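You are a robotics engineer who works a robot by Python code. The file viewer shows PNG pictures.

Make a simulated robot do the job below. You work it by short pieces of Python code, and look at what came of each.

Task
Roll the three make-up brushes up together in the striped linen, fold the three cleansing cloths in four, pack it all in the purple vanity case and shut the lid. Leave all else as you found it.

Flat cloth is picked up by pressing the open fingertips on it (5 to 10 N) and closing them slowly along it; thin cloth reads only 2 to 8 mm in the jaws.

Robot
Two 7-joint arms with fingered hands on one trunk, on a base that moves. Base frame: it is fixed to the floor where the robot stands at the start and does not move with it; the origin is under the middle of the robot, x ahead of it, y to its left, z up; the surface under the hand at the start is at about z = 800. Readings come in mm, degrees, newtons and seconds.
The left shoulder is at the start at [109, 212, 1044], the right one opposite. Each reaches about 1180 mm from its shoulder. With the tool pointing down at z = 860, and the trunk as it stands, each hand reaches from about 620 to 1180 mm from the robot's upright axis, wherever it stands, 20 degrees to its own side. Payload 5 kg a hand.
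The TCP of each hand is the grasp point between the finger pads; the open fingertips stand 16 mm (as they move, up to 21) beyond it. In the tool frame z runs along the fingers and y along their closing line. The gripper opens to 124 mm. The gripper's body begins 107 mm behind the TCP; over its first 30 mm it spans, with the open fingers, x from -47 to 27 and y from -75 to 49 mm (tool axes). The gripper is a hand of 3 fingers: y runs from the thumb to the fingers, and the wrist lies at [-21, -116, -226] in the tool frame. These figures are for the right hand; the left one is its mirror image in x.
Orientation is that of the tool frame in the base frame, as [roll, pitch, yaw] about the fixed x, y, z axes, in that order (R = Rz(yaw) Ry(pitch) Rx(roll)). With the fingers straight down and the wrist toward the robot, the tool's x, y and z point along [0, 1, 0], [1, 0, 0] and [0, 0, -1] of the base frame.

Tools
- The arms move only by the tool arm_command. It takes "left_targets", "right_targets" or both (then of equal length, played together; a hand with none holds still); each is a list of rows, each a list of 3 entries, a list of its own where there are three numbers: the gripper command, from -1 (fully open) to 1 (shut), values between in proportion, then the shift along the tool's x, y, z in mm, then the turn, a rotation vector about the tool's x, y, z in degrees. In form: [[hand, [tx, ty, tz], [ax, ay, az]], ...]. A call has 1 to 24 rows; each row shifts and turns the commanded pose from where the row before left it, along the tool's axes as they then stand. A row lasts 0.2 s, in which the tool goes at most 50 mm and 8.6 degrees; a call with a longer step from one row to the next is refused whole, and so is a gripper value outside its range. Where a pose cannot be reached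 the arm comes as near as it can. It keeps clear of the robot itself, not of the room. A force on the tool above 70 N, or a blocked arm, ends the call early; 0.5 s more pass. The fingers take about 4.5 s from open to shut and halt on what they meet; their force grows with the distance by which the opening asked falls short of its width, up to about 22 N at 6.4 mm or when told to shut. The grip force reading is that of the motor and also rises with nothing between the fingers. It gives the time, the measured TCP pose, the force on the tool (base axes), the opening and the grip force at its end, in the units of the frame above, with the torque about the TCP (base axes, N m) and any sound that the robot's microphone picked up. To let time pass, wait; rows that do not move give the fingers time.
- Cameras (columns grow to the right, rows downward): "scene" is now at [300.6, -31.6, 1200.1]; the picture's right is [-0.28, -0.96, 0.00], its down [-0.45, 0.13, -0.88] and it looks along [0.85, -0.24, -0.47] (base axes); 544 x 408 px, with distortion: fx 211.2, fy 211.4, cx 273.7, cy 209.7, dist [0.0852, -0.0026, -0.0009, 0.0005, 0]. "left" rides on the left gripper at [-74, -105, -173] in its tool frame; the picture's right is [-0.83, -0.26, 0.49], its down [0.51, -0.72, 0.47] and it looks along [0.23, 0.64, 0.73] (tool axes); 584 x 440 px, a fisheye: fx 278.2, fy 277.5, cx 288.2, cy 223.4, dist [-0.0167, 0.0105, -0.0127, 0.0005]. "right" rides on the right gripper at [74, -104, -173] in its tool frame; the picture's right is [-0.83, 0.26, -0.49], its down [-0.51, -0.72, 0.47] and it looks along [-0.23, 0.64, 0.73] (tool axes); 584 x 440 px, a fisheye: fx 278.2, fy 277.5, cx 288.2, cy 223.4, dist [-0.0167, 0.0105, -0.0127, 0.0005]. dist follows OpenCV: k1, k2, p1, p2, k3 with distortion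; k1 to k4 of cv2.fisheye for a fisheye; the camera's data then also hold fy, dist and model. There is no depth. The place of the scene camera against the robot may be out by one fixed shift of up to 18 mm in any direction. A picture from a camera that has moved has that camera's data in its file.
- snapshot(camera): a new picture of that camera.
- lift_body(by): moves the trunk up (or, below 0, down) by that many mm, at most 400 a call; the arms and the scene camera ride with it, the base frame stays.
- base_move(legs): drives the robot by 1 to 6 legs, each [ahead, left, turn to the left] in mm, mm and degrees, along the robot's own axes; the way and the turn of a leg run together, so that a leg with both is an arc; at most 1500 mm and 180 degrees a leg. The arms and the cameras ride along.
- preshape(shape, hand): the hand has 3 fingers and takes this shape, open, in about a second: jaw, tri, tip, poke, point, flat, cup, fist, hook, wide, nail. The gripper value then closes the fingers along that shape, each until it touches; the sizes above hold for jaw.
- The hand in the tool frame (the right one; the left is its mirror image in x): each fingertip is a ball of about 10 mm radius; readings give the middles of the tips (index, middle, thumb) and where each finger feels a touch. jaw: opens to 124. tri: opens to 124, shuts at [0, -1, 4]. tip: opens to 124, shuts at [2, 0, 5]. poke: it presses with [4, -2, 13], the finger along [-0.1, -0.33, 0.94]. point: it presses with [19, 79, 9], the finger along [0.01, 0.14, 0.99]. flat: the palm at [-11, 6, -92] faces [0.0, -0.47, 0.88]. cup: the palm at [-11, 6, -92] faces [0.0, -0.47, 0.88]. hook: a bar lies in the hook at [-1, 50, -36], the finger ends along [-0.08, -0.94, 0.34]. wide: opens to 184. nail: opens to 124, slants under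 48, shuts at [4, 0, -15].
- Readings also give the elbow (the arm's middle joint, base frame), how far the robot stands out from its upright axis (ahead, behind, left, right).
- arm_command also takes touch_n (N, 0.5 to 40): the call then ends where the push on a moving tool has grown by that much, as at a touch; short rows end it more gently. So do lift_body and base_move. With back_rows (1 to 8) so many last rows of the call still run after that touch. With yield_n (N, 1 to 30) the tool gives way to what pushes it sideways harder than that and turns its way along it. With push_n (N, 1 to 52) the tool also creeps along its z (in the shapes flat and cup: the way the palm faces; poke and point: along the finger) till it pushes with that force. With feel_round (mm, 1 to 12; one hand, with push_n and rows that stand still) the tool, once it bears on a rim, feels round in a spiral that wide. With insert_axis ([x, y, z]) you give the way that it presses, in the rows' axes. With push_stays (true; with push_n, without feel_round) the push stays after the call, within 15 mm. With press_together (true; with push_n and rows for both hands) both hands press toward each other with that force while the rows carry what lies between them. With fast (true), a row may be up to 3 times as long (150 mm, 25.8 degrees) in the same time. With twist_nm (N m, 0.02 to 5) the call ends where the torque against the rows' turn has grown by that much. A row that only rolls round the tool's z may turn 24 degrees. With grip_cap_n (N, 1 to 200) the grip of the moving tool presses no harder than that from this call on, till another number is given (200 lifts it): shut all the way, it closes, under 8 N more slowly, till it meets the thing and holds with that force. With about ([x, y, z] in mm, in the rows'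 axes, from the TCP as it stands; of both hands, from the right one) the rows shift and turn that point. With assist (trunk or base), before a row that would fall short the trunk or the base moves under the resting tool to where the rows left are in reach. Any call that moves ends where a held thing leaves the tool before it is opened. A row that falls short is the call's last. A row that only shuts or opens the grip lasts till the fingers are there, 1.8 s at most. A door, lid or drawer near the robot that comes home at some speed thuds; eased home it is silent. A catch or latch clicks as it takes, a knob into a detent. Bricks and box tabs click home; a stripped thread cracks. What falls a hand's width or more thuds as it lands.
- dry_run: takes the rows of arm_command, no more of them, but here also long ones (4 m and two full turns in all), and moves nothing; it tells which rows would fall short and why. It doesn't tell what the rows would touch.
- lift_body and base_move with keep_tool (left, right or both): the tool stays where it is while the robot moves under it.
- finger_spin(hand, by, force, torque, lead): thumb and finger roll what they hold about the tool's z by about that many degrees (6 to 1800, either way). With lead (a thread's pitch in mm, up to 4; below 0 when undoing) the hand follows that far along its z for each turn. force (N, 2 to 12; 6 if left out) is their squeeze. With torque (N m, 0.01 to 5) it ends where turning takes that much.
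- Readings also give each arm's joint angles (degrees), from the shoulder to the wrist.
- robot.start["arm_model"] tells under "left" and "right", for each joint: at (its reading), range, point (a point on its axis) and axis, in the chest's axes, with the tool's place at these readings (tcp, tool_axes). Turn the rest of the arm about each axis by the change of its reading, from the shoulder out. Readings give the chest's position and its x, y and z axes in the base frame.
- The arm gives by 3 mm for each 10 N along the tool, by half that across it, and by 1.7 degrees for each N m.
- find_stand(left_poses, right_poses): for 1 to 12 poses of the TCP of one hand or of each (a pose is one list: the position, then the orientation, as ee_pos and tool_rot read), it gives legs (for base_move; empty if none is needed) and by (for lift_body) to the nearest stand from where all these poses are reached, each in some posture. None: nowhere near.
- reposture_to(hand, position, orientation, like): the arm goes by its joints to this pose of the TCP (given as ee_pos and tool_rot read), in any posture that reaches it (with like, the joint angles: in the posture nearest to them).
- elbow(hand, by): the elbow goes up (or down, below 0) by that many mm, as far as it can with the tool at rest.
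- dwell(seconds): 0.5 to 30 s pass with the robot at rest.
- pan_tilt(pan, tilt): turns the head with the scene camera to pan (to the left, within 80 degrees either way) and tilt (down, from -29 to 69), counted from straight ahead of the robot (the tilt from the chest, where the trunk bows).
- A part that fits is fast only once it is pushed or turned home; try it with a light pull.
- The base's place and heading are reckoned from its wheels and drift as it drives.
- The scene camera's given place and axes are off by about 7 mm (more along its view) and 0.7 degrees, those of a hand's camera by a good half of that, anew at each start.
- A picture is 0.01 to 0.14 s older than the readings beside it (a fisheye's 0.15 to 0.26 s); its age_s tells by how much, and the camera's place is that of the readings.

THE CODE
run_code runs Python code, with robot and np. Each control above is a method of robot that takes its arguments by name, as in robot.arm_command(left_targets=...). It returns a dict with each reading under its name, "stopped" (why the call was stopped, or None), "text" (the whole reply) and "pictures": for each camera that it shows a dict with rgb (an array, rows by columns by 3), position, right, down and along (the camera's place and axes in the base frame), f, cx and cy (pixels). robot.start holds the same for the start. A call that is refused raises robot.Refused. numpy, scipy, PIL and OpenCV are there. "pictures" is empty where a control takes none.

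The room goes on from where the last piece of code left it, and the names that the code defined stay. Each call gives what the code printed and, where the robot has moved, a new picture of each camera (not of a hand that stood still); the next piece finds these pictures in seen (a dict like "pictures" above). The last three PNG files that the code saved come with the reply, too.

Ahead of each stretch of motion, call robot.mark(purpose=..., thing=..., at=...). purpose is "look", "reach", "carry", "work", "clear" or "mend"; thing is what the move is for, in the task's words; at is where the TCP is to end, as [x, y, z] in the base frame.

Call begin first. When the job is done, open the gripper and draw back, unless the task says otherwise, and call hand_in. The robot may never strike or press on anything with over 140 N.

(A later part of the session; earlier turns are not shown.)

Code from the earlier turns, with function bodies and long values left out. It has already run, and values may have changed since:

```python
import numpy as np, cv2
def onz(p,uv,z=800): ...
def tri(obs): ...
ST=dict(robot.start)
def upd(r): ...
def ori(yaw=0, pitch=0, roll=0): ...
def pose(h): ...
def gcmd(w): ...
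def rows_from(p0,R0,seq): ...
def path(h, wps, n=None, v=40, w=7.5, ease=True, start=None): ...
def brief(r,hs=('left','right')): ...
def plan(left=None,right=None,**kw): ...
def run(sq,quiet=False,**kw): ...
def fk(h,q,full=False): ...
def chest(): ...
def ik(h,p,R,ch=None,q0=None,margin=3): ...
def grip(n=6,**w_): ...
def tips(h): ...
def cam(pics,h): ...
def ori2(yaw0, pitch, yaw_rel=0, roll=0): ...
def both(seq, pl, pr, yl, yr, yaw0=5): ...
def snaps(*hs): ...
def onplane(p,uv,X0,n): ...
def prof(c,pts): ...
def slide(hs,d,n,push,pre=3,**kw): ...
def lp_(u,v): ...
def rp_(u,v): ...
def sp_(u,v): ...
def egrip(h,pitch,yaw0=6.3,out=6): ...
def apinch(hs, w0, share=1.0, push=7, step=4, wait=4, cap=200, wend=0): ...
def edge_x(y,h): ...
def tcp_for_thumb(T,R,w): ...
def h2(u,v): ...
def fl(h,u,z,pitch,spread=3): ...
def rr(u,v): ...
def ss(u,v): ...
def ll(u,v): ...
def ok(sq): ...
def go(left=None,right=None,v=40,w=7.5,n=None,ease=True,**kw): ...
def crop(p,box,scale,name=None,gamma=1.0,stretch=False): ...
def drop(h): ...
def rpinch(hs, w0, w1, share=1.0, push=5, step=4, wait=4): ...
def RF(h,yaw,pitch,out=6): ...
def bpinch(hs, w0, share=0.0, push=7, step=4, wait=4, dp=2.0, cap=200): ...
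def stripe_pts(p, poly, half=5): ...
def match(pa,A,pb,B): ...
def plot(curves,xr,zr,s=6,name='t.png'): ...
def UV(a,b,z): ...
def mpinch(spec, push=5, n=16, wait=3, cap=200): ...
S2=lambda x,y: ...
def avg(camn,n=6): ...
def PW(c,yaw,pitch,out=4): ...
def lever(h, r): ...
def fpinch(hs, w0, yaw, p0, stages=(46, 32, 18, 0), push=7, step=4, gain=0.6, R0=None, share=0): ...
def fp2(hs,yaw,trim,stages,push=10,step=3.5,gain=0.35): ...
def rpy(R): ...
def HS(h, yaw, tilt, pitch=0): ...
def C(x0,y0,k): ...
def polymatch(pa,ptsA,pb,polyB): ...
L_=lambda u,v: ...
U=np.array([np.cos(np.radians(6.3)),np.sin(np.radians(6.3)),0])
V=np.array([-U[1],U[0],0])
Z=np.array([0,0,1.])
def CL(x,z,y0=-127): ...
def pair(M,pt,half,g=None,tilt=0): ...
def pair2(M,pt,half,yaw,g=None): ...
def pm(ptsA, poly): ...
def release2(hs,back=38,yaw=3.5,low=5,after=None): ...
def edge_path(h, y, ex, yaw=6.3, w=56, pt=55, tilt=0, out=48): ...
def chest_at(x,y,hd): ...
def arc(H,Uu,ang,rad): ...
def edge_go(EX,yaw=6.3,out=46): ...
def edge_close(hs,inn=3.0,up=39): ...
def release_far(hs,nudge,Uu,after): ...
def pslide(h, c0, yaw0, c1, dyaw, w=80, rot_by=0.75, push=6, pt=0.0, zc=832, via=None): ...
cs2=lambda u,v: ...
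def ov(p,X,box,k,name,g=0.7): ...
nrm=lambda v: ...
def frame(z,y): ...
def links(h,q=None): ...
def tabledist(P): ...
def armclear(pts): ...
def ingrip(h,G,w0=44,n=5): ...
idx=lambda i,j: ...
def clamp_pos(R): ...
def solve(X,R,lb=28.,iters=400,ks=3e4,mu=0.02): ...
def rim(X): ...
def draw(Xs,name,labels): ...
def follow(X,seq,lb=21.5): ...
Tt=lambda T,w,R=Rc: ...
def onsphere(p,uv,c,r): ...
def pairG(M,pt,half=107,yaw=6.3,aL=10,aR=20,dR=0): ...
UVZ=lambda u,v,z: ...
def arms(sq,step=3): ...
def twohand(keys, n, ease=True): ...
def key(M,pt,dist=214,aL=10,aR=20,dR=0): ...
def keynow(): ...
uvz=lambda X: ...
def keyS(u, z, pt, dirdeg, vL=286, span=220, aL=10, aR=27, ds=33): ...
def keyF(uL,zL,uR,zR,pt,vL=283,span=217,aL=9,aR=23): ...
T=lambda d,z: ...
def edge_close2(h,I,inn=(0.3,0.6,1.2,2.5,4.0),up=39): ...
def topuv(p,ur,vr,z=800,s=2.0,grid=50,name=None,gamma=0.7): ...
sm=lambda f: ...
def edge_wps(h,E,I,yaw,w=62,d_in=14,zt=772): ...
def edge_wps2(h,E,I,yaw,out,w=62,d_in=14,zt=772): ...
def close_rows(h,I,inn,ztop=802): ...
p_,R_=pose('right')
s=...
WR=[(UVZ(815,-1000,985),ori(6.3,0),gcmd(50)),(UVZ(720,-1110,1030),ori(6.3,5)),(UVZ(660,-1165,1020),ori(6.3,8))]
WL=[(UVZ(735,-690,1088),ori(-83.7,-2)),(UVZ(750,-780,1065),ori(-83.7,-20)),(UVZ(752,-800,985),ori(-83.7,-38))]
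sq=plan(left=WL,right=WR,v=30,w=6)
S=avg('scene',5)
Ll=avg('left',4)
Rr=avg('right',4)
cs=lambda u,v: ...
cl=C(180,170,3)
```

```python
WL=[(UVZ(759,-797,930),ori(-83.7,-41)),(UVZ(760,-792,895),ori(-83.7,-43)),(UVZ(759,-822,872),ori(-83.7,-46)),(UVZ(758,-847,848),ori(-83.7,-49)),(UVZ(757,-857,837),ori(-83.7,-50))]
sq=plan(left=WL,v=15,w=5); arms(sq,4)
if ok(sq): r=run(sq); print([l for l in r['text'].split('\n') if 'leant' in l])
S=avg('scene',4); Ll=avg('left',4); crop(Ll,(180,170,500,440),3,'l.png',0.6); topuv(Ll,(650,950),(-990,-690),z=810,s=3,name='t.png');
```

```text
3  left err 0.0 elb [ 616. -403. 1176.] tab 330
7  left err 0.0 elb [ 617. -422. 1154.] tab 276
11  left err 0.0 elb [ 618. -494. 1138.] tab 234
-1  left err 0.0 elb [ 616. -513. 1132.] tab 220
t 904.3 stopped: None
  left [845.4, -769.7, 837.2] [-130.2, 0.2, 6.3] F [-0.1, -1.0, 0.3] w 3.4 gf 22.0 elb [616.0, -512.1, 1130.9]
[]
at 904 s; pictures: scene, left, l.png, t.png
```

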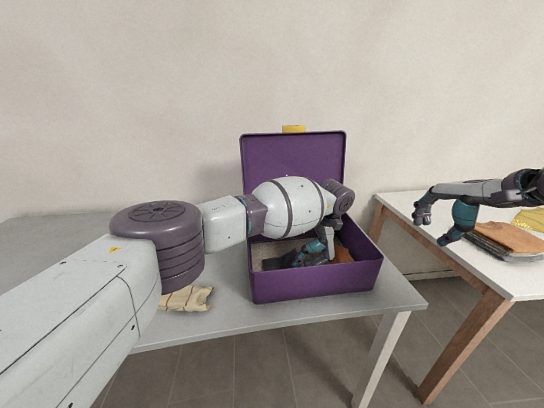

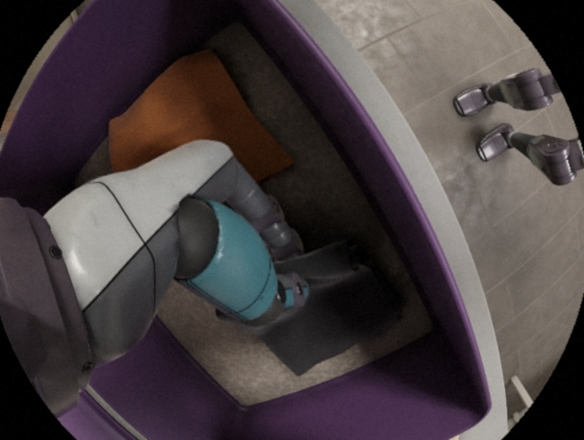

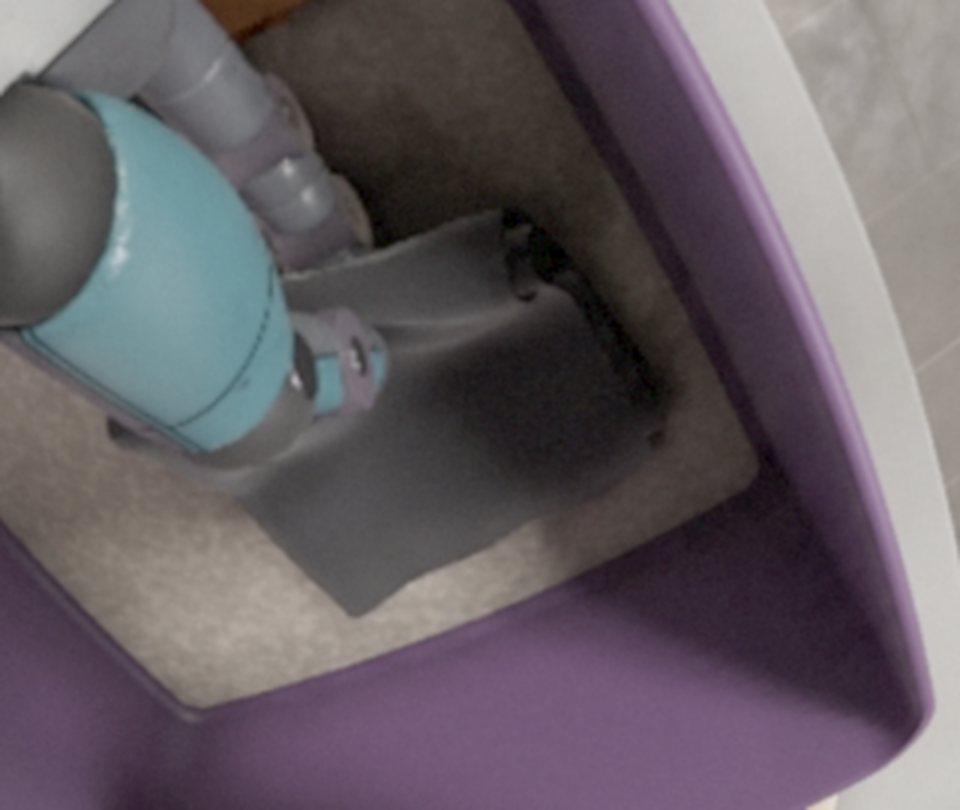

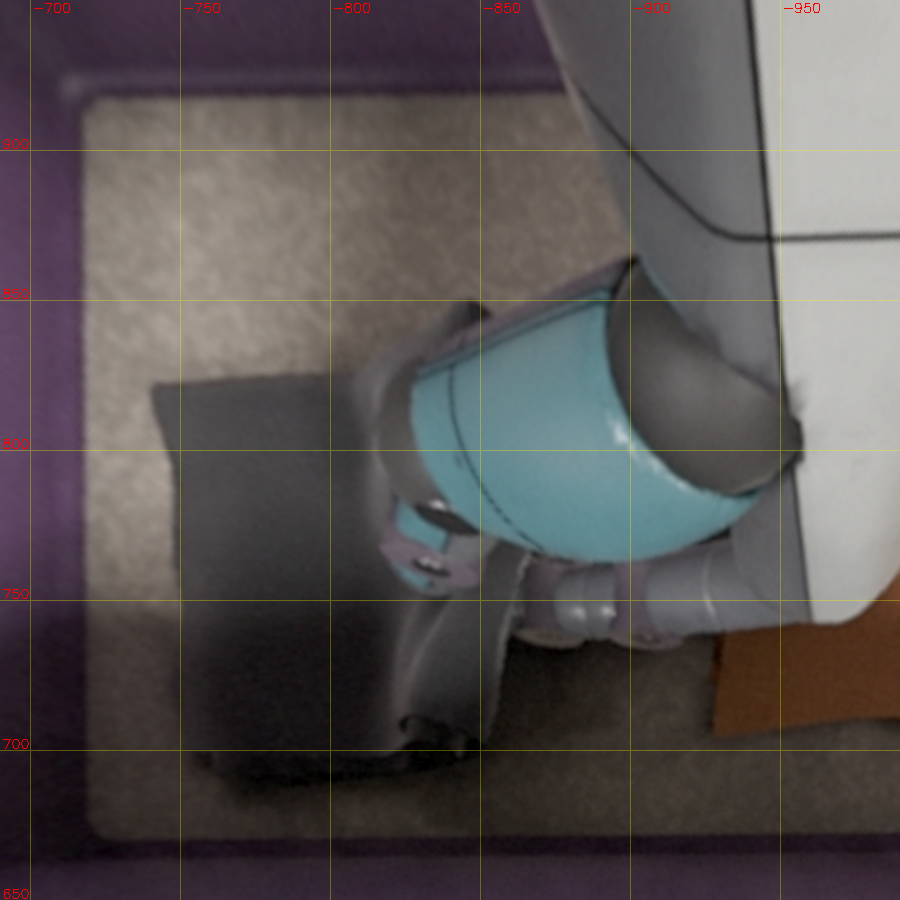

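```python
p_,R_=pose('left')
s=[(p_-R_[:,1]*k,R_,gcmd(x)) for k,x in ((2,14),(6,20),(10,26),(12,30),(12,32))]
s+=path('left',[(UVZ(757,-866,850),ori(-83.7,-38),gcmd(34)),(UVZ(757,-884,863),ori(-83.7,-22),gcmd(36)),(UVZ(757,-884,905),ori(-83.7,-12),gcmd(40))],start=s[-1][:2],n=8,ease=False)
s+=path('left',[(UVZ(750,-830,985),ori(-83.7,-2),gcmd(58)),(UVZ(735,-700,1020),ori(-83.7,10)),(UVZ(720,-560,1020),ori(-75,20))],start=s[-1][:2],n=11)
sq={'left':s}; arms(sq,4)
robot.mark(purpose='clear',thing='grey cleansing cloth',at=s[-1][0].round().tolist())
if ok(sq): r=run(sq); print([l for l in r['text'].split('\n') if 'leant' in l])
print(ST['left_joint angles'])
S=avg('scene',4); crop(S,(230,180,400,310),6,'s.png',0.6)
for nm,q0 in (('flipped',None),('normal',[70,70,-50,110,60,-70,-30])):
    for P,pt in ((UVZ(655,-100,900),0),(UVZ(655,-100,815),0),(UVZ(605,-100,804),55)):
        q,e,ea,pts=ik('left',P,ori(6.3,pt),q0=q0); print(nm,q.round(),round(e+ea,1),uvz(pts[3]))
```

```text
3  left err 0.0 elb [ 617. -502. 1136.] tab 230
7  left err 0.0 elb [ 616. -456. 1125.] tab 250
11  left err 0.0 elb [ 604. -391. 1103.] tab 281
15  left err 0.0 elb [ 577. -296. 1109.] tab 318
19  left err 0.0 elb [ 484. -164. 1079.] tab 311
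23  left err 0.0 elb [ 380.  -83. 1067.] tab 321
-1  left err 0.0 elb [ 380.  -83. 1067.] tab 321
t 910.4 stopped: None
  left [778.4, -477.7, 1021.7] [160.1, -0.1, 14.5] F [-0.4, -0.2, 0.0] w 56.7 gf 0.0 elb [381.9, -83.1, 1069.1]
[]
[89.9, 53.1, -50.3, 101.9, -67.0, 64.2, 135.8]
flipped [  5. 129. -21. 106. -42.   2. 168.] 0.0 [ 245. -111. 1455.]
flipped [ -7. 126. -16. 103. -33.  -4. 157.] 0.0 [ 281.  -95. 1400.]
flipped [ 62.  93. -87. 106. -81. -58. 164.] 0.0 [ 100.  -10. 1195.]
normal [ 71.  93. -53. 106.  77. -43.  20.] 0.0 [ 111.  -10. 1215.]
normal [ 65.  90. -55. 103.  70. -35.  24.] 0.0 [ 127.  -11. 1189.]
normal [ 53.  93. -78. 106.  99.  58. -16.] 0.0 [ 103.  -10. 1197.]
at 910 s; pictures: scene, left, s.png
```

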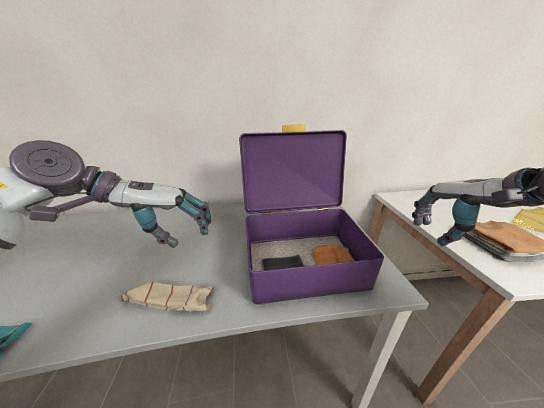

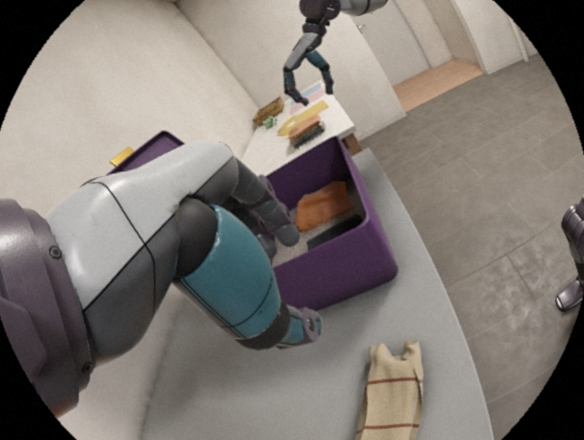

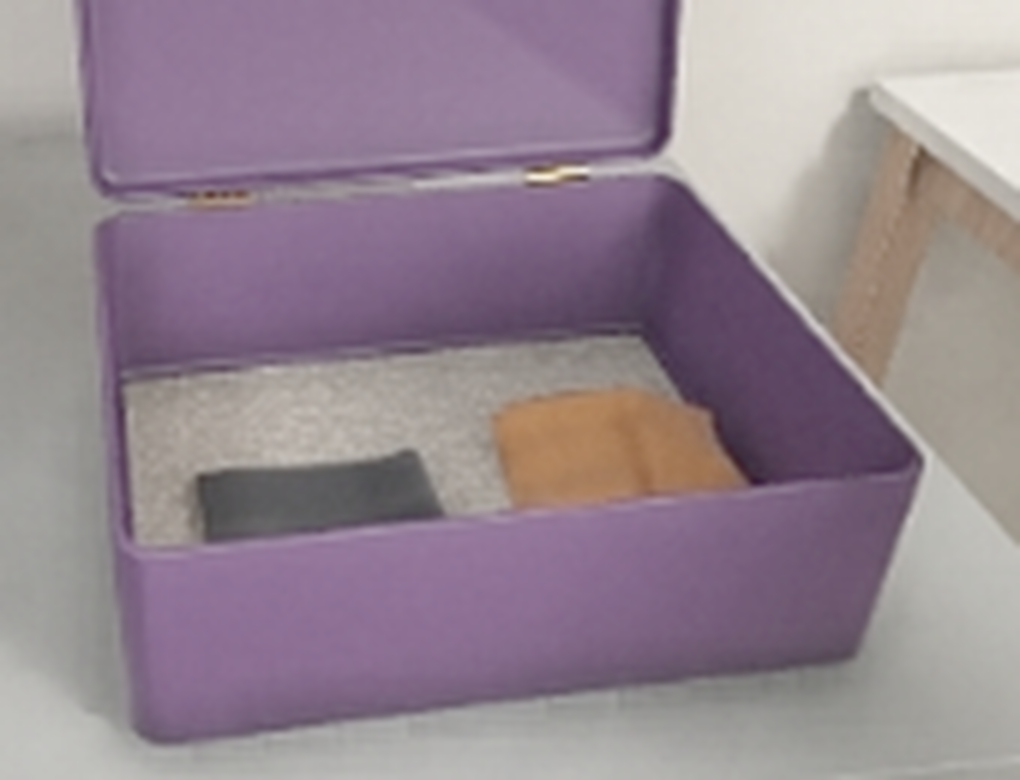

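```python
q0=np.array(ST['left_joint angles']); P1=UVZ(660,-95,905); q1,e,ea,pts=ik('left',P1,ori(6.3,0),q0=[71,93,-53,106,77,-43,20])
cp,cR=chest()
for f in np.linspace(0,1,9):
    a,B,pts=fk('left',q0+(q1-q0)*f,True); print(round(f,2),uvz(cR@a+cp),uvz(cR@pts[5]+cp),uvz(cR@pts[3]+cp))
print(q1.round(), rpy(ori(6.3,0)))
topuv(S,(520,850),(-700,50),z=803,s=1.6,name='t.png');
```

```text
0.0 [ 721. -560. 1022.] [ 716. -374. 1195.] [ 371. -125. 1069.]
0.12 [ 731. -557. 1064.] [ 703. -330. 1175.] [ 338.  -99. 1075.]
0.25 [ 761. -525. 1104.] [ 688. -287. 1158.] [ 305.  -77. 1085.]
0.38 [ 801. -463. 1127.] [ 669. -247. 1144.] [ 271.  -58. 1098.]
0.5 [ 836. -377. 1118.] [ 647. -207. 1134.] [ 237.  -41. 1115.]
0.62 [ 847. -281. 1077.] [ 623. -170. 1127.] [ 204.  -28. 1135.]
0.75 [ 821. -193. 1016.] [ 598. -136. 1125.] [ 172.  -19. 1158.]
0.88 [ 755. -128.  951.] [ 571. -103. 1126.] [ 142.  -13. 1184.]
1.0 [660. -95. 905.] [ 544.  -74. 1130.] [ 114.  -10. 1213.]
[ 72.  93. -52. 105.  78. -44.  19.] [180.0, 0.0, 96.30000000000001]
at 910 s; pictures: t.png
```

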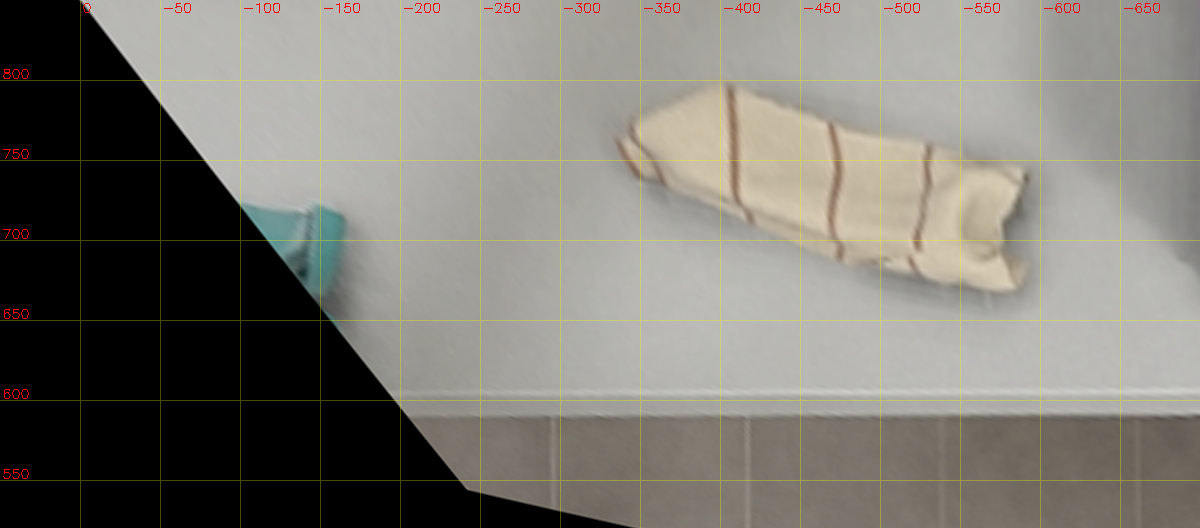

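```python
P1=UVZ(660,-92,900)
robot.mark(purpose='reach',thing='teal cleansing cloth',at=P1.round().tolist())
try:
    r=upd(robot.reposture_to(hand='left',position=P1.tolist(),orientation=[180,0,96.3],like=q1.round().tolist())); brief(r,['left']); print(ST['left_joint angles'])
except robot.Refused as e: print('refused',e)
Ll=avg('left',5); topuv(Ll,(540,800),(-260,60),z=803,s=3,name='t.png');
```

```text
t 915.0 stopped: None
  left [666.2, -18.5, 900.4] [-180.0, -0.1, 96.2] F [-0.4, -0.4, 0.4] w 56.8 gf 0.1 elb [114.1, 1.9, 1212.0]
[71.3, 92.4, -52.7, 104.1, 77.8, -43.0, 18.4]
at 915 s; pictures: scene, left, t.png
```

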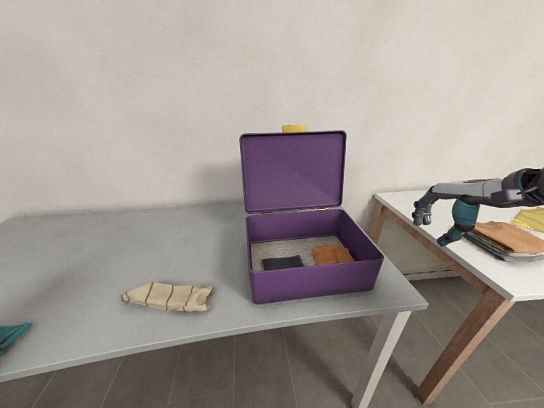

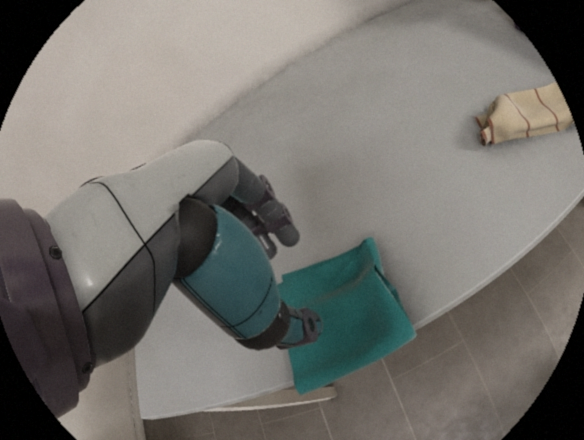

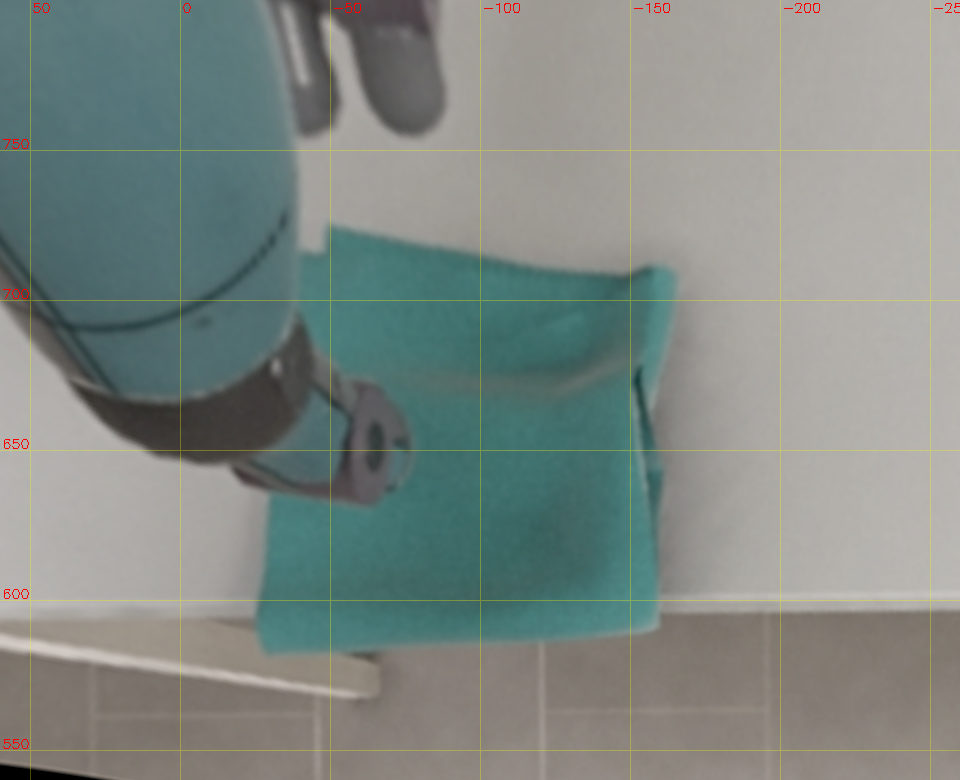

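```python
cL=UVZ(663,-98,0)
r=go(left=[(cL+Z*860,ori(6.3,0.5),gcmd(58)),(cL+Z*831,ori(6.3,0.8))],quiet=True,v=26)
pl,Rl=pose('left')
robot.mark(purpose='work',thing='teal cleansing cloth',at=(cL-U*12+Z*815).round().tolist())
s=[(pl-Z*k,Rl,gcmd(58)) for k in (3,6,8,8,8,8)]+[(pl-Z*8-U*d,Rl,gcmd(w)) for d,w in ((1.5,60),(4.5,62),(8,64),(11,65),(12,66))]
r=run({'left':s},push_n=6); print(lever('left',r),[uvz(t) for t in tips('left')])
Ll=avg('left',4); topuv(Ll,(540,800),(-260,60),z=803,s=3,name='t.png');
```

```text
t 919.0 stopped: None
  left [658.8, -25.9, 814.0] [179.3, 0.1, 96.3] F [0.7, 0.0, 5.3] w 67.9 gf 3.3 elb [125.0, 3.2, 1193.1]
(-42.6, 12.4, 5.3) [array([ 695., -107.,  809.]), array([696., -82., 811.]), array([607., -99., 810.])]
at 919 s; pictures: scene, left, t.png
```

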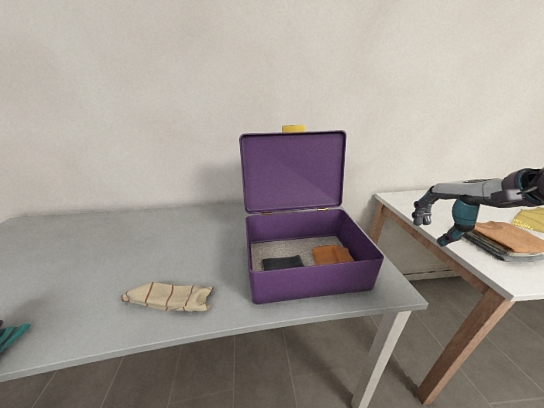

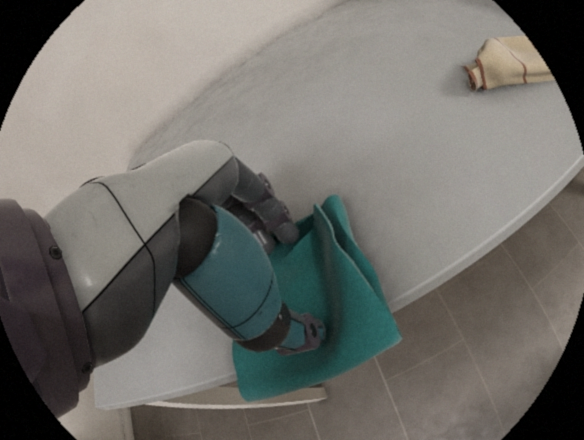

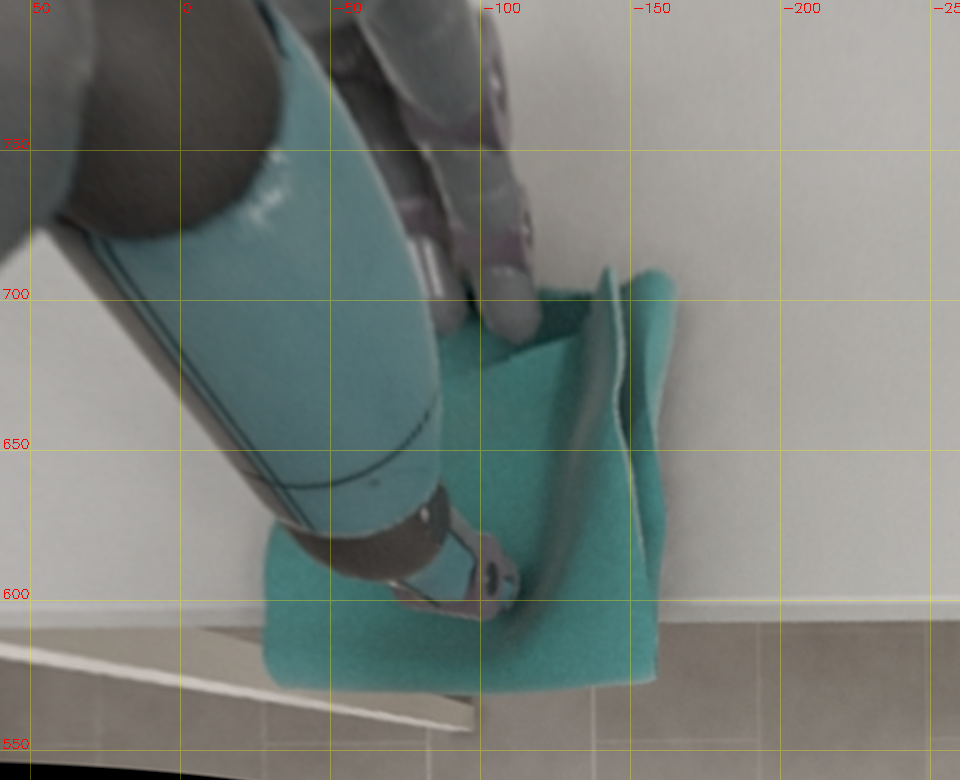

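```python
p_,R_=pose('left')
robot.mark(purpose='reach',thing='teal cleansing cloth',at=UVZ(605,-94,804).round().tolist())
r=run({'left':[(p_+Z*k-U*d,ori(6.3,pt),gcmd(68)) for k,d,pt in ((7,0,1),(22,1,3),(36,8,9))]},quiet=True); print(r['stopped'])
Ll=avg('left',4); topuv(Ll,(540,800),(-260,60),z=803,s=3,name='t.png')
sq=plan(left=edge_wps2('left',UVZ(601,-95,0),U,6.3,57,d_in=15,zt=769),n=14); arms(sq,4); print(ok(sq))
```

```text
None
3  left err 0.0 elb [  -7.  -21. 1196.] tab 255
7  left err 0.0 elb [-104. -106. 1027.] tab 266
11  left err 0.0 elb [  43.   -8. 1173.] tab 223
-1  left err 0.0 elb [  74.   -3. 1174.] tab 194
True
at 920 s; pictures: scene, left, t.png
```

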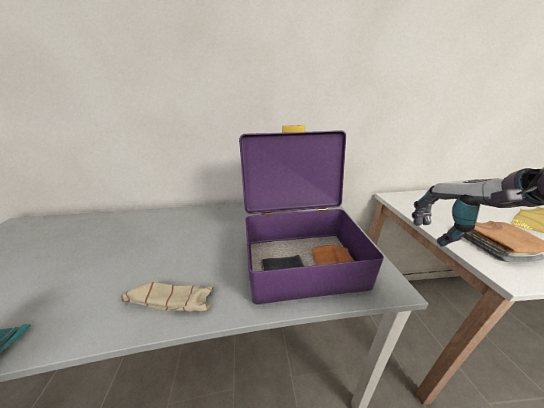

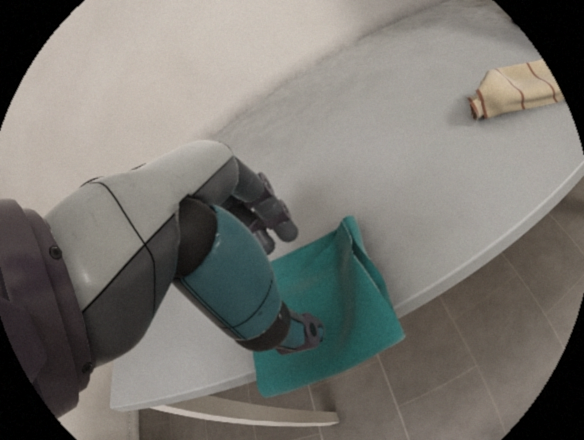

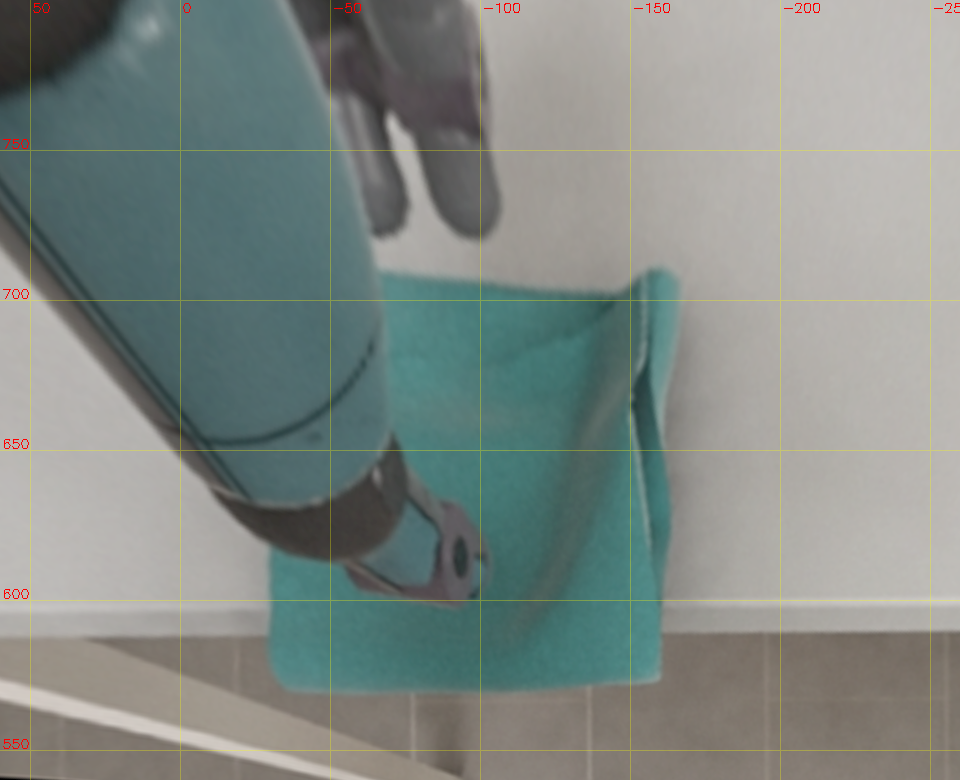

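```python
r=run(sq); print([l for l in r['text'].split('\n') if 'leant' in l]); print([uvz(t) for t in tips('left')], ST['left_joint angles'])
Ll=avg('left',4); crop(Ll,(220,200,460,400),4,'l.png',0.6,True);
```

```text
t 925.5 stopped: None
  left [614.6, -27.2, 804.1] [125.0, 0.1, 96.3] F [-0.7, -0.2, -0.1] w 62.1 gf 0.1 elb [96.2, 0.9, 1190.2]
[]
[array([ 636., -103.,  835.]), array([635., -79., 835.]), array([587., -94., 767.])] [78.5, 92.7, -102.3, 105.4, -81.7, -56.5, 164.7]
at 926 s; pictures: scene, left, l.png
```

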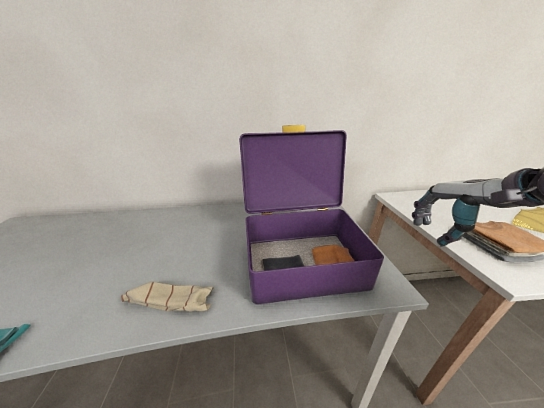

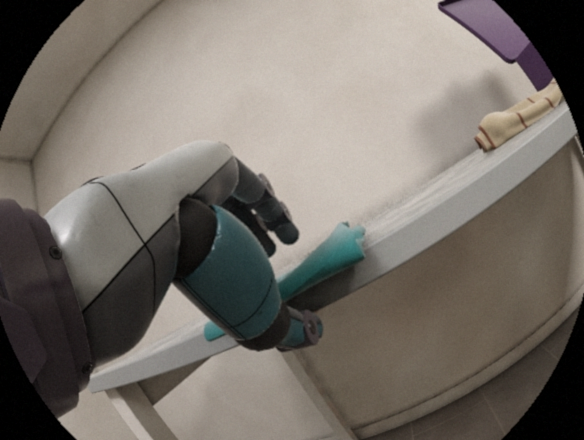

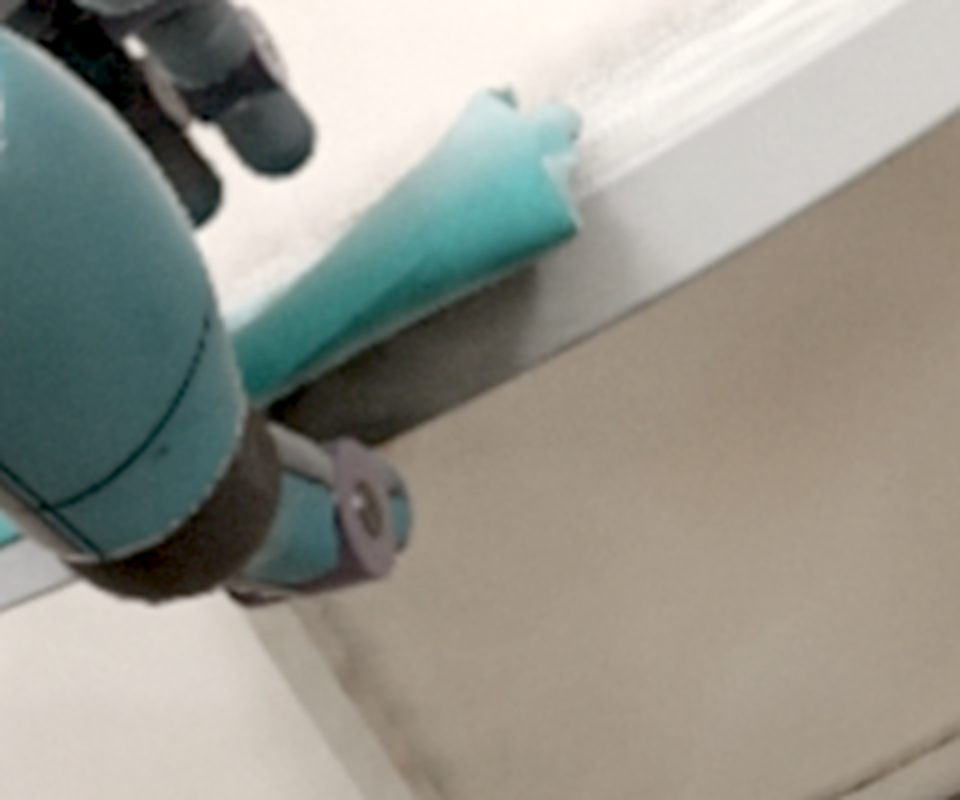

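```python
r=run({'left':close_rows('left',U,2.5)},quiet=True)
if ST['left_grip_force']<18 and not r['stopped']: r=run({'left':[(*pose('left'),1.0)]*3},quiet=True)
brief(r,['left']); print(ST['left_joint angles'])
Ll=avg('left',4); crop(Ll,(220,200,460,400),4,'l.png',0.6,True)
pl,Rl=pose('left')
WL=[(pl+U*14+Z*45,ori(6.3,44)),(pl+U*55+Z*110-V*10,ori(2,27)),(UVZ(700,-260,1040),ori(-30,15)),(UVZ(730,-520,1085),ori(-68,2)),(UVZ(752,-740,1085),ori(-83.7,-16)),(UVZ(758,-800,1005),ori(-83.7,-38))]
sq=plan(left=WL,v=36,w=7); print(len(sq['left'])); arms(sq,3); print(ok(sq))
```

```text
t 930.1 stopped: None
  left [616.8, -27.4, 835.0] [124.9, 0.1, 96.4] F [-0.3, 0.0, -0.3] w 4.5 gf 22.1 elb [79.9, -1.0, 1207.0]
[79.0, 95.6, -99.8, 108.3, -81.0, -53.5, 163.9]
28
2  left err 0.0 elb [  43.  -10. 1254.] tab 243
5  left err 0.0 elb [  93.  -14. 1322.] tab 315
8  left err 0.0 elb [ 124.    3. 1214.] tab 381
11  left err 0.0 elb [ 228.  -13. 1115.] tab 422
14  left err 0.0 elb [ 341.  -55. 1089.] tab 379
17  left err 0.0 elb [ 442. -119. 1090.] tab 340
20  left err 0.0 elb [ 528. -206. 1113.] tab 330
23  left err 0.0 elb [ 586. -301. 1146.] tab 352
26  left err 0.0 elb [ 613. -393. 1158.] tab 363
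-1  left err 0.0 elb [ 615. -406. 1157.] tab 361
left hand would fall short: row 12, 13, 14 (row 12: joint 2 at its end (1 is at the shoulder); short by 55.0 mm and 7.0 degrees; another posture of the arm reaches the last pose; with assist the robot looks for a place from which the rows are in reach)
left fingertips at the last pose, as now bent (base frame): [[831.0, -719.0, 996.0], [856.0, -715.0, 998.0], [838.0, -703.0, 1009.0]]
False
at 931 s; pictures: scene, left, l.png
```

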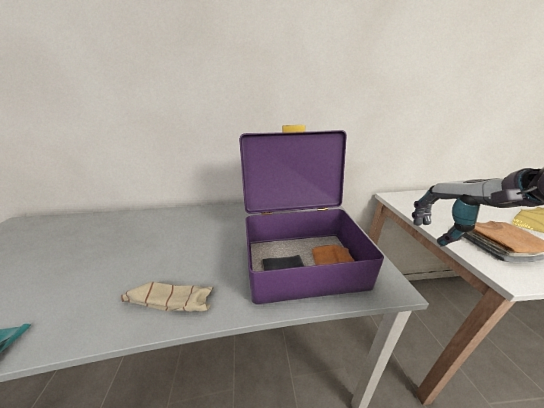

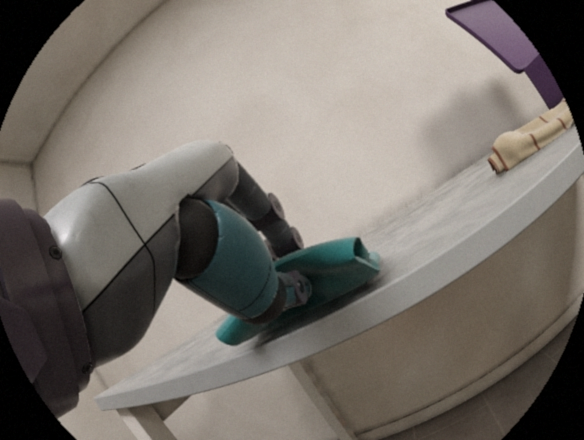

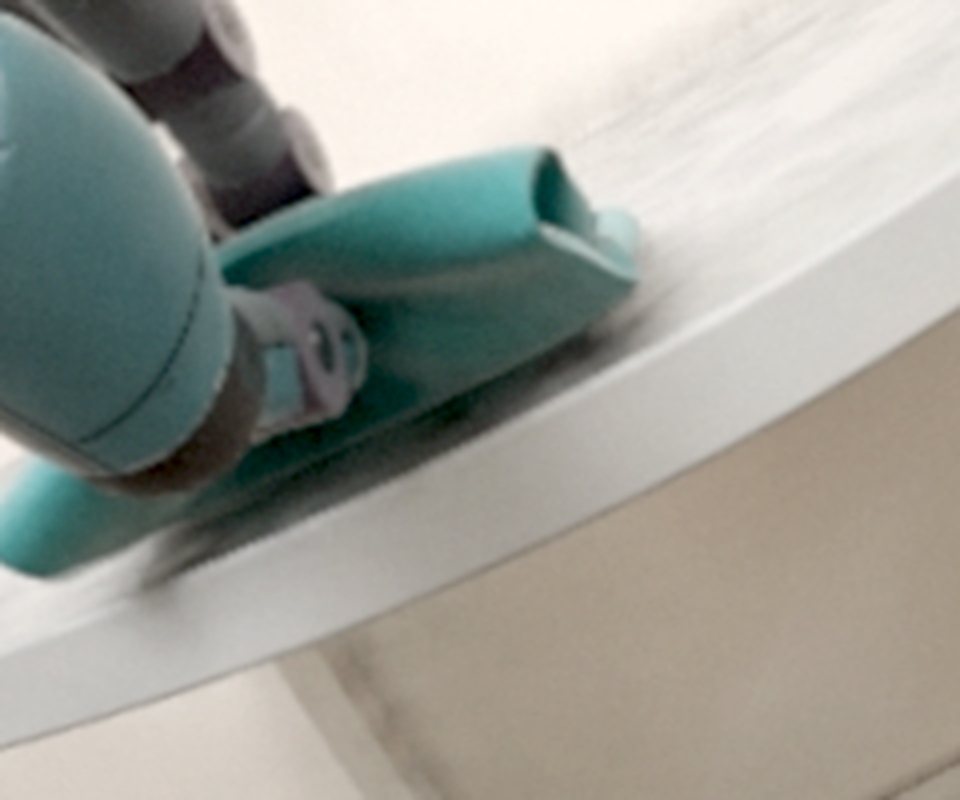

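```python
def dry(h,wps,n=24):
    s=path(h,wps,n=n); t=robot.dry_run(**{h+'_targets':rows_from(*pose(h),s)})['text']
    return 'OK' if t.startswith('every row is in reach') else t.split('\n')[0][:150]
tail=[(UVZ(752,-740,1085),ori(-83.7,-16)),(UVZ(758,-800,1005),ori(-83.7,-38))]
probe=[(UVZ(800,-780,1000),ori(6.3,5))]
var={}
for y1,y2,y3 in ((6,20,0),(14,30,10),(0,-20,-50),(6,6,0),(-5,-35,-65)):
    for z2,z3 in ((945,1000),(960,1060)):
        W=[(pl+U*14+Z*45,ori(y1,44)),(UVZ(665,-110,z2),ori(y2,25)),(UVZ(700,-290,z3),ori(y3,8)),(UVZ(730,-520,1075),ori(min(y3-30,-45),0))]+tail
        var[(y1,y2,y3,z2)]=W
        print((y1,y2,y3,z2),dry('left',W),'|',dry('left',W+probe)[:60])
```

```text
(6, 20, 0, 945) OK | OK
(6, 20, 0, 960) OK | OK
(14, 30, 10, 945) OK | OK
(14, 30, 10, 960) OK | OK
(0, -20, -50, 945) left hand would fall short: row 3, 4, 5, 6, 7, 8, 9, 10 (row 3: joint 7 at its end (1 is at the shoulder); short by 17.0 mm and 6.0 degrees; another p | left hand would fall short: row 2, 3, 4, 5, 6, 7, 8, 9, 20, 
(0, -20, -50, 960) left hand would fall short: row 3, 4, 5, 6, 7, 8, 9 (row 3: joint 7 at its end (1 is at the shoulder); short by 19.0 mm and 6.0 degrees; another postu | left hand would fall short: row 2, 3, 4, 5, 6, 7, 19, 20, 21
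(6, 6, 0, 945) OK | OK
(6, 6, 0, 960) left hand would fall short: row 20, 21, 22, 23, 24 (row 20: joint 2 at its end (1 is at the shoulder); short by 38.0 mm and 8.0 degrees; another postu | left hand would fall short: row 13, 14, 15, 16, 17, 18, 19, 
(-5, -35, -65, 945) left hand would fall short: row 2, 3, 4, 5, 6, 7, 8, 9, 10, 11, 12, 13, 14, 15, 16, 17, 18, 19, 20, 21, 22, 23, 24 (row 2: joint 7 at its end (1 is at | left hand would fall short: row 2, 3, 4, 5, 6, 7, 8, 9, 10, 
(-5, -35, -65, 960) left hand would fall short: row 2, 3, 4, 5, 6, 7, 8, 9, 10, 11, 12, 13, 14, 15, 16, 17, 18, 19, 20, 21, 22, 23, 24 (row 2: joint 7 at its end (1 is at | left hand would fall short: row 2, 3, 4, 5, 6, 7, 8, 9, 10,
at 931 s; pictures: scene
```

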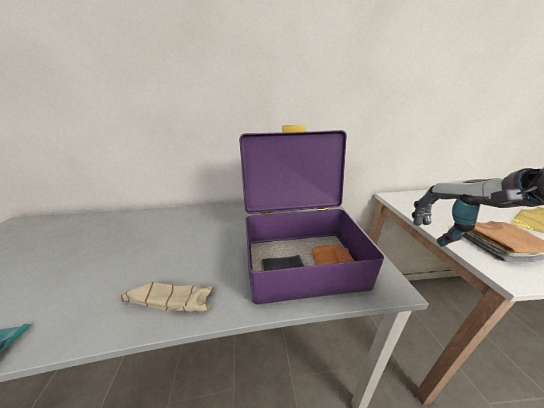

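```python
WL=[(pl+U*14+Z*45,ori(6.3,44)),(UVZ(665,-110,945),ori(20,25)),(UVZ(700,-290,1010),ori(6.3,8)),(UVZ(735,-560,1075),ori(6.3,-4)),(UVZ(768,-770,1080),ori(6.3,-18)),(UVZ(782,-812,1005),ori(6.3,-38))]
print(dry('left',WL+[(UVZ(748,-812,910),ori(6.3,-43)),(UVZ(806,-812,852),ori(6.3,-49))]))
sq=plan(left=WL,v=38,w=7); print(len(sq['left'])); arms(sq,4)
robot.mark(purpose='carry',thing='teal cleansing cloth',at=UVZ(806,-812,852).round().tolist())
if ok(sq): r=run(sq)
print(ST['left_joint angles'])
S=avg('scene',5); Ll=avg('left',4); crop(S,(220,160,400,310),6,'s.png',0.6); crop(Ll,(180,170,500,440),3,'l.png',0.6);
```

```text
OK
28
3  left err 0.0 elb [  62.   -9. 1279.] tab 259
7  left err 0.0 elb [ 103.    1. 1231.] tab 335
11  left err 0.0 elb [ 235.  -11. 1135.] tab 397
15  left err 0.0 elb [ 389.  -75. 1111.] tab 383
19  left err 0.0 elb [ 515. -186. 1120.] tab 340
23  left err 0.0 elb [ 592. -320. 1139.] tab 345
27  left err 0.0 elb [ 609. -402. 1116.] tab 321
-1  left err 0.0 elb [ 609. -402. 1116.] tab 321
t 938.7 stopped: None
  left [867.2, -721.8, 1004.4] [-142.3, -0.2, 96.2] F [-1.0, -0.9, 0.6] w 1.6 gf 22.2 elb [611.8, -378.8, 1176.0]
[115.4, 9.8, -75.9, 68.6, 81.5, -101.3, 57.6]
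at 940 s; pictures: scene, left, s.png, l.png
```

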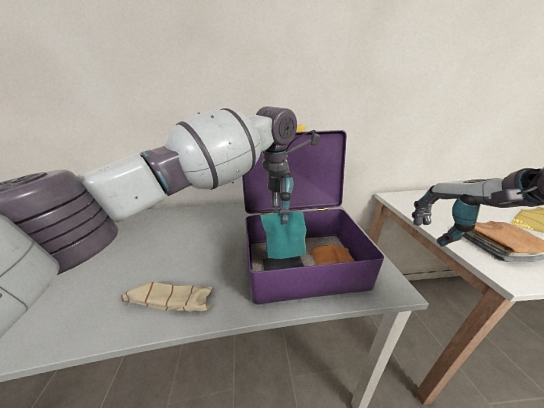

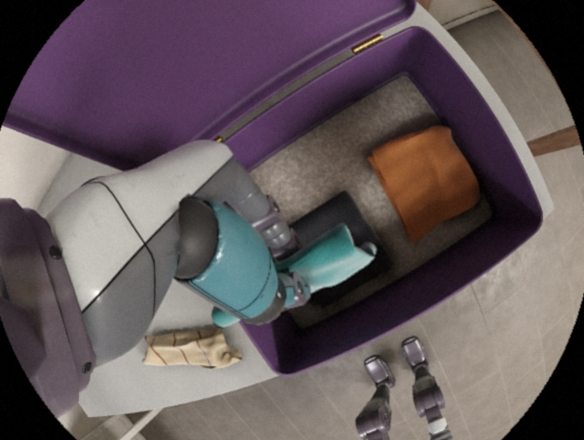

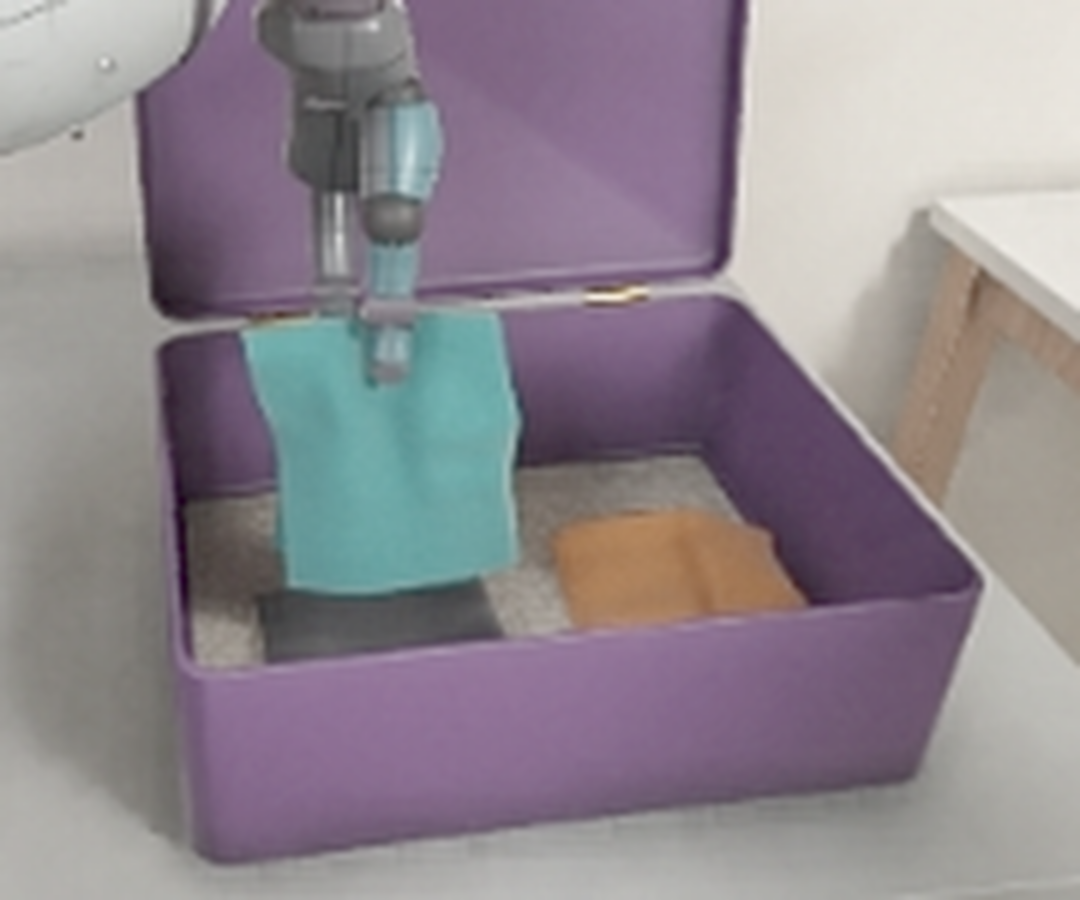

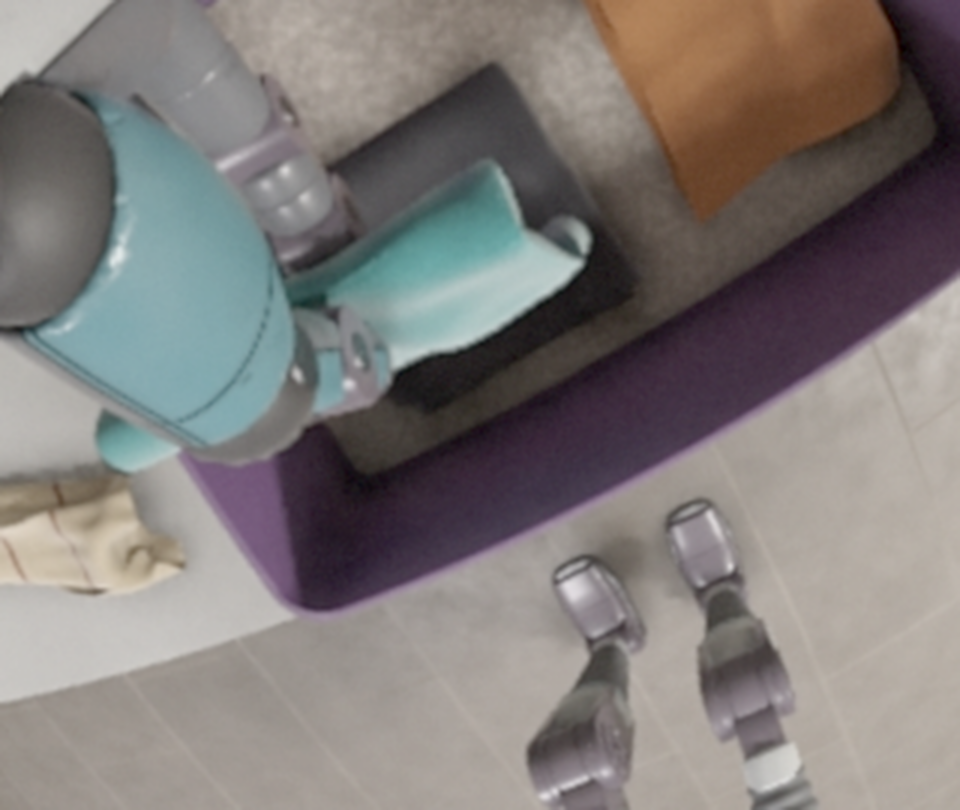

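```python
cs=lambda u,v:C(220,160,6)(u-10,v); cl=C(180,170,3)
print(uvz(tri([(Ll,cl(588,260)),(S,cs(520,567))])[0]), [uvz(x) for x,_ in polymatch(Ll,[cl(*a) for a in [(520,315),(440,352)]],S,[cs(*b) for b in [(290,587),(360,594),(450,582),(520,567)]])])
print('grey',[uvz(onz(Ll,cl(*a),812)[0]) for a in [(497,63),(638,292),(430,412)]],'floor corner',uvz(onz(Ll,cl(365,475),803)[0]))
```

```text
[ 742. -878.  898.] [array([ 737., -847.,  899.]), array([ 737., -812.,  896.])]
grey [array([ 826., -887.,  812.]), array([ 698., -890.,  812.]), array([ 694., -771.,  812.])] floor corner [ 676. -720.  803.]
at 940 s; pictures: none, as the robot has not moved
```

```python
WL=[(UVZ(755,-817,950),ori(6.3,-41)),(UVZ(744,-818,915),ori(6.3,-43)),(UVZ(772,-818,890),ori(6.3,-46)),(UVZ(796,-818,864),ori(6.3,-48)),(UVZ(806,-818,850),ori(6.3,-49))]
sq=plan(left=WL,v=15,w=5); arms(sq,4)
if ok(sq): r=run(sq); print([l for l in r['text'].split('\n') if 'leant' in l])
S=avg('scene',4); Ll=avg('left',4); crop(Ll,(180,170,500,440),3,'l.png',0.6); topuv(Ll,(650,950),(-990,-690),z=820,s=3,name='t.png');
```

```text
3  left err 0.0 elb [ 608. -372. 1146.] tab 351
7  left err 0.0 elb [ 604. -379. 1117.] tab 296
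11  left err 0.0 elb [ 611. -433. 1109.] tab 250
-1  left err 0.0 elb [ 612. -451. 1106.] tab 235
t 943.1 stopped: None
  left [889.6, -725.3, 850.6] [-130.8, 0.2, 96.4] F [-0.6, -0.5, 0.6] w 1.6 gf 21.9 elb [610.8, -450.1, 1102.9]
[]
at 943 s; pictures: scene, left, l.png, t.png
```

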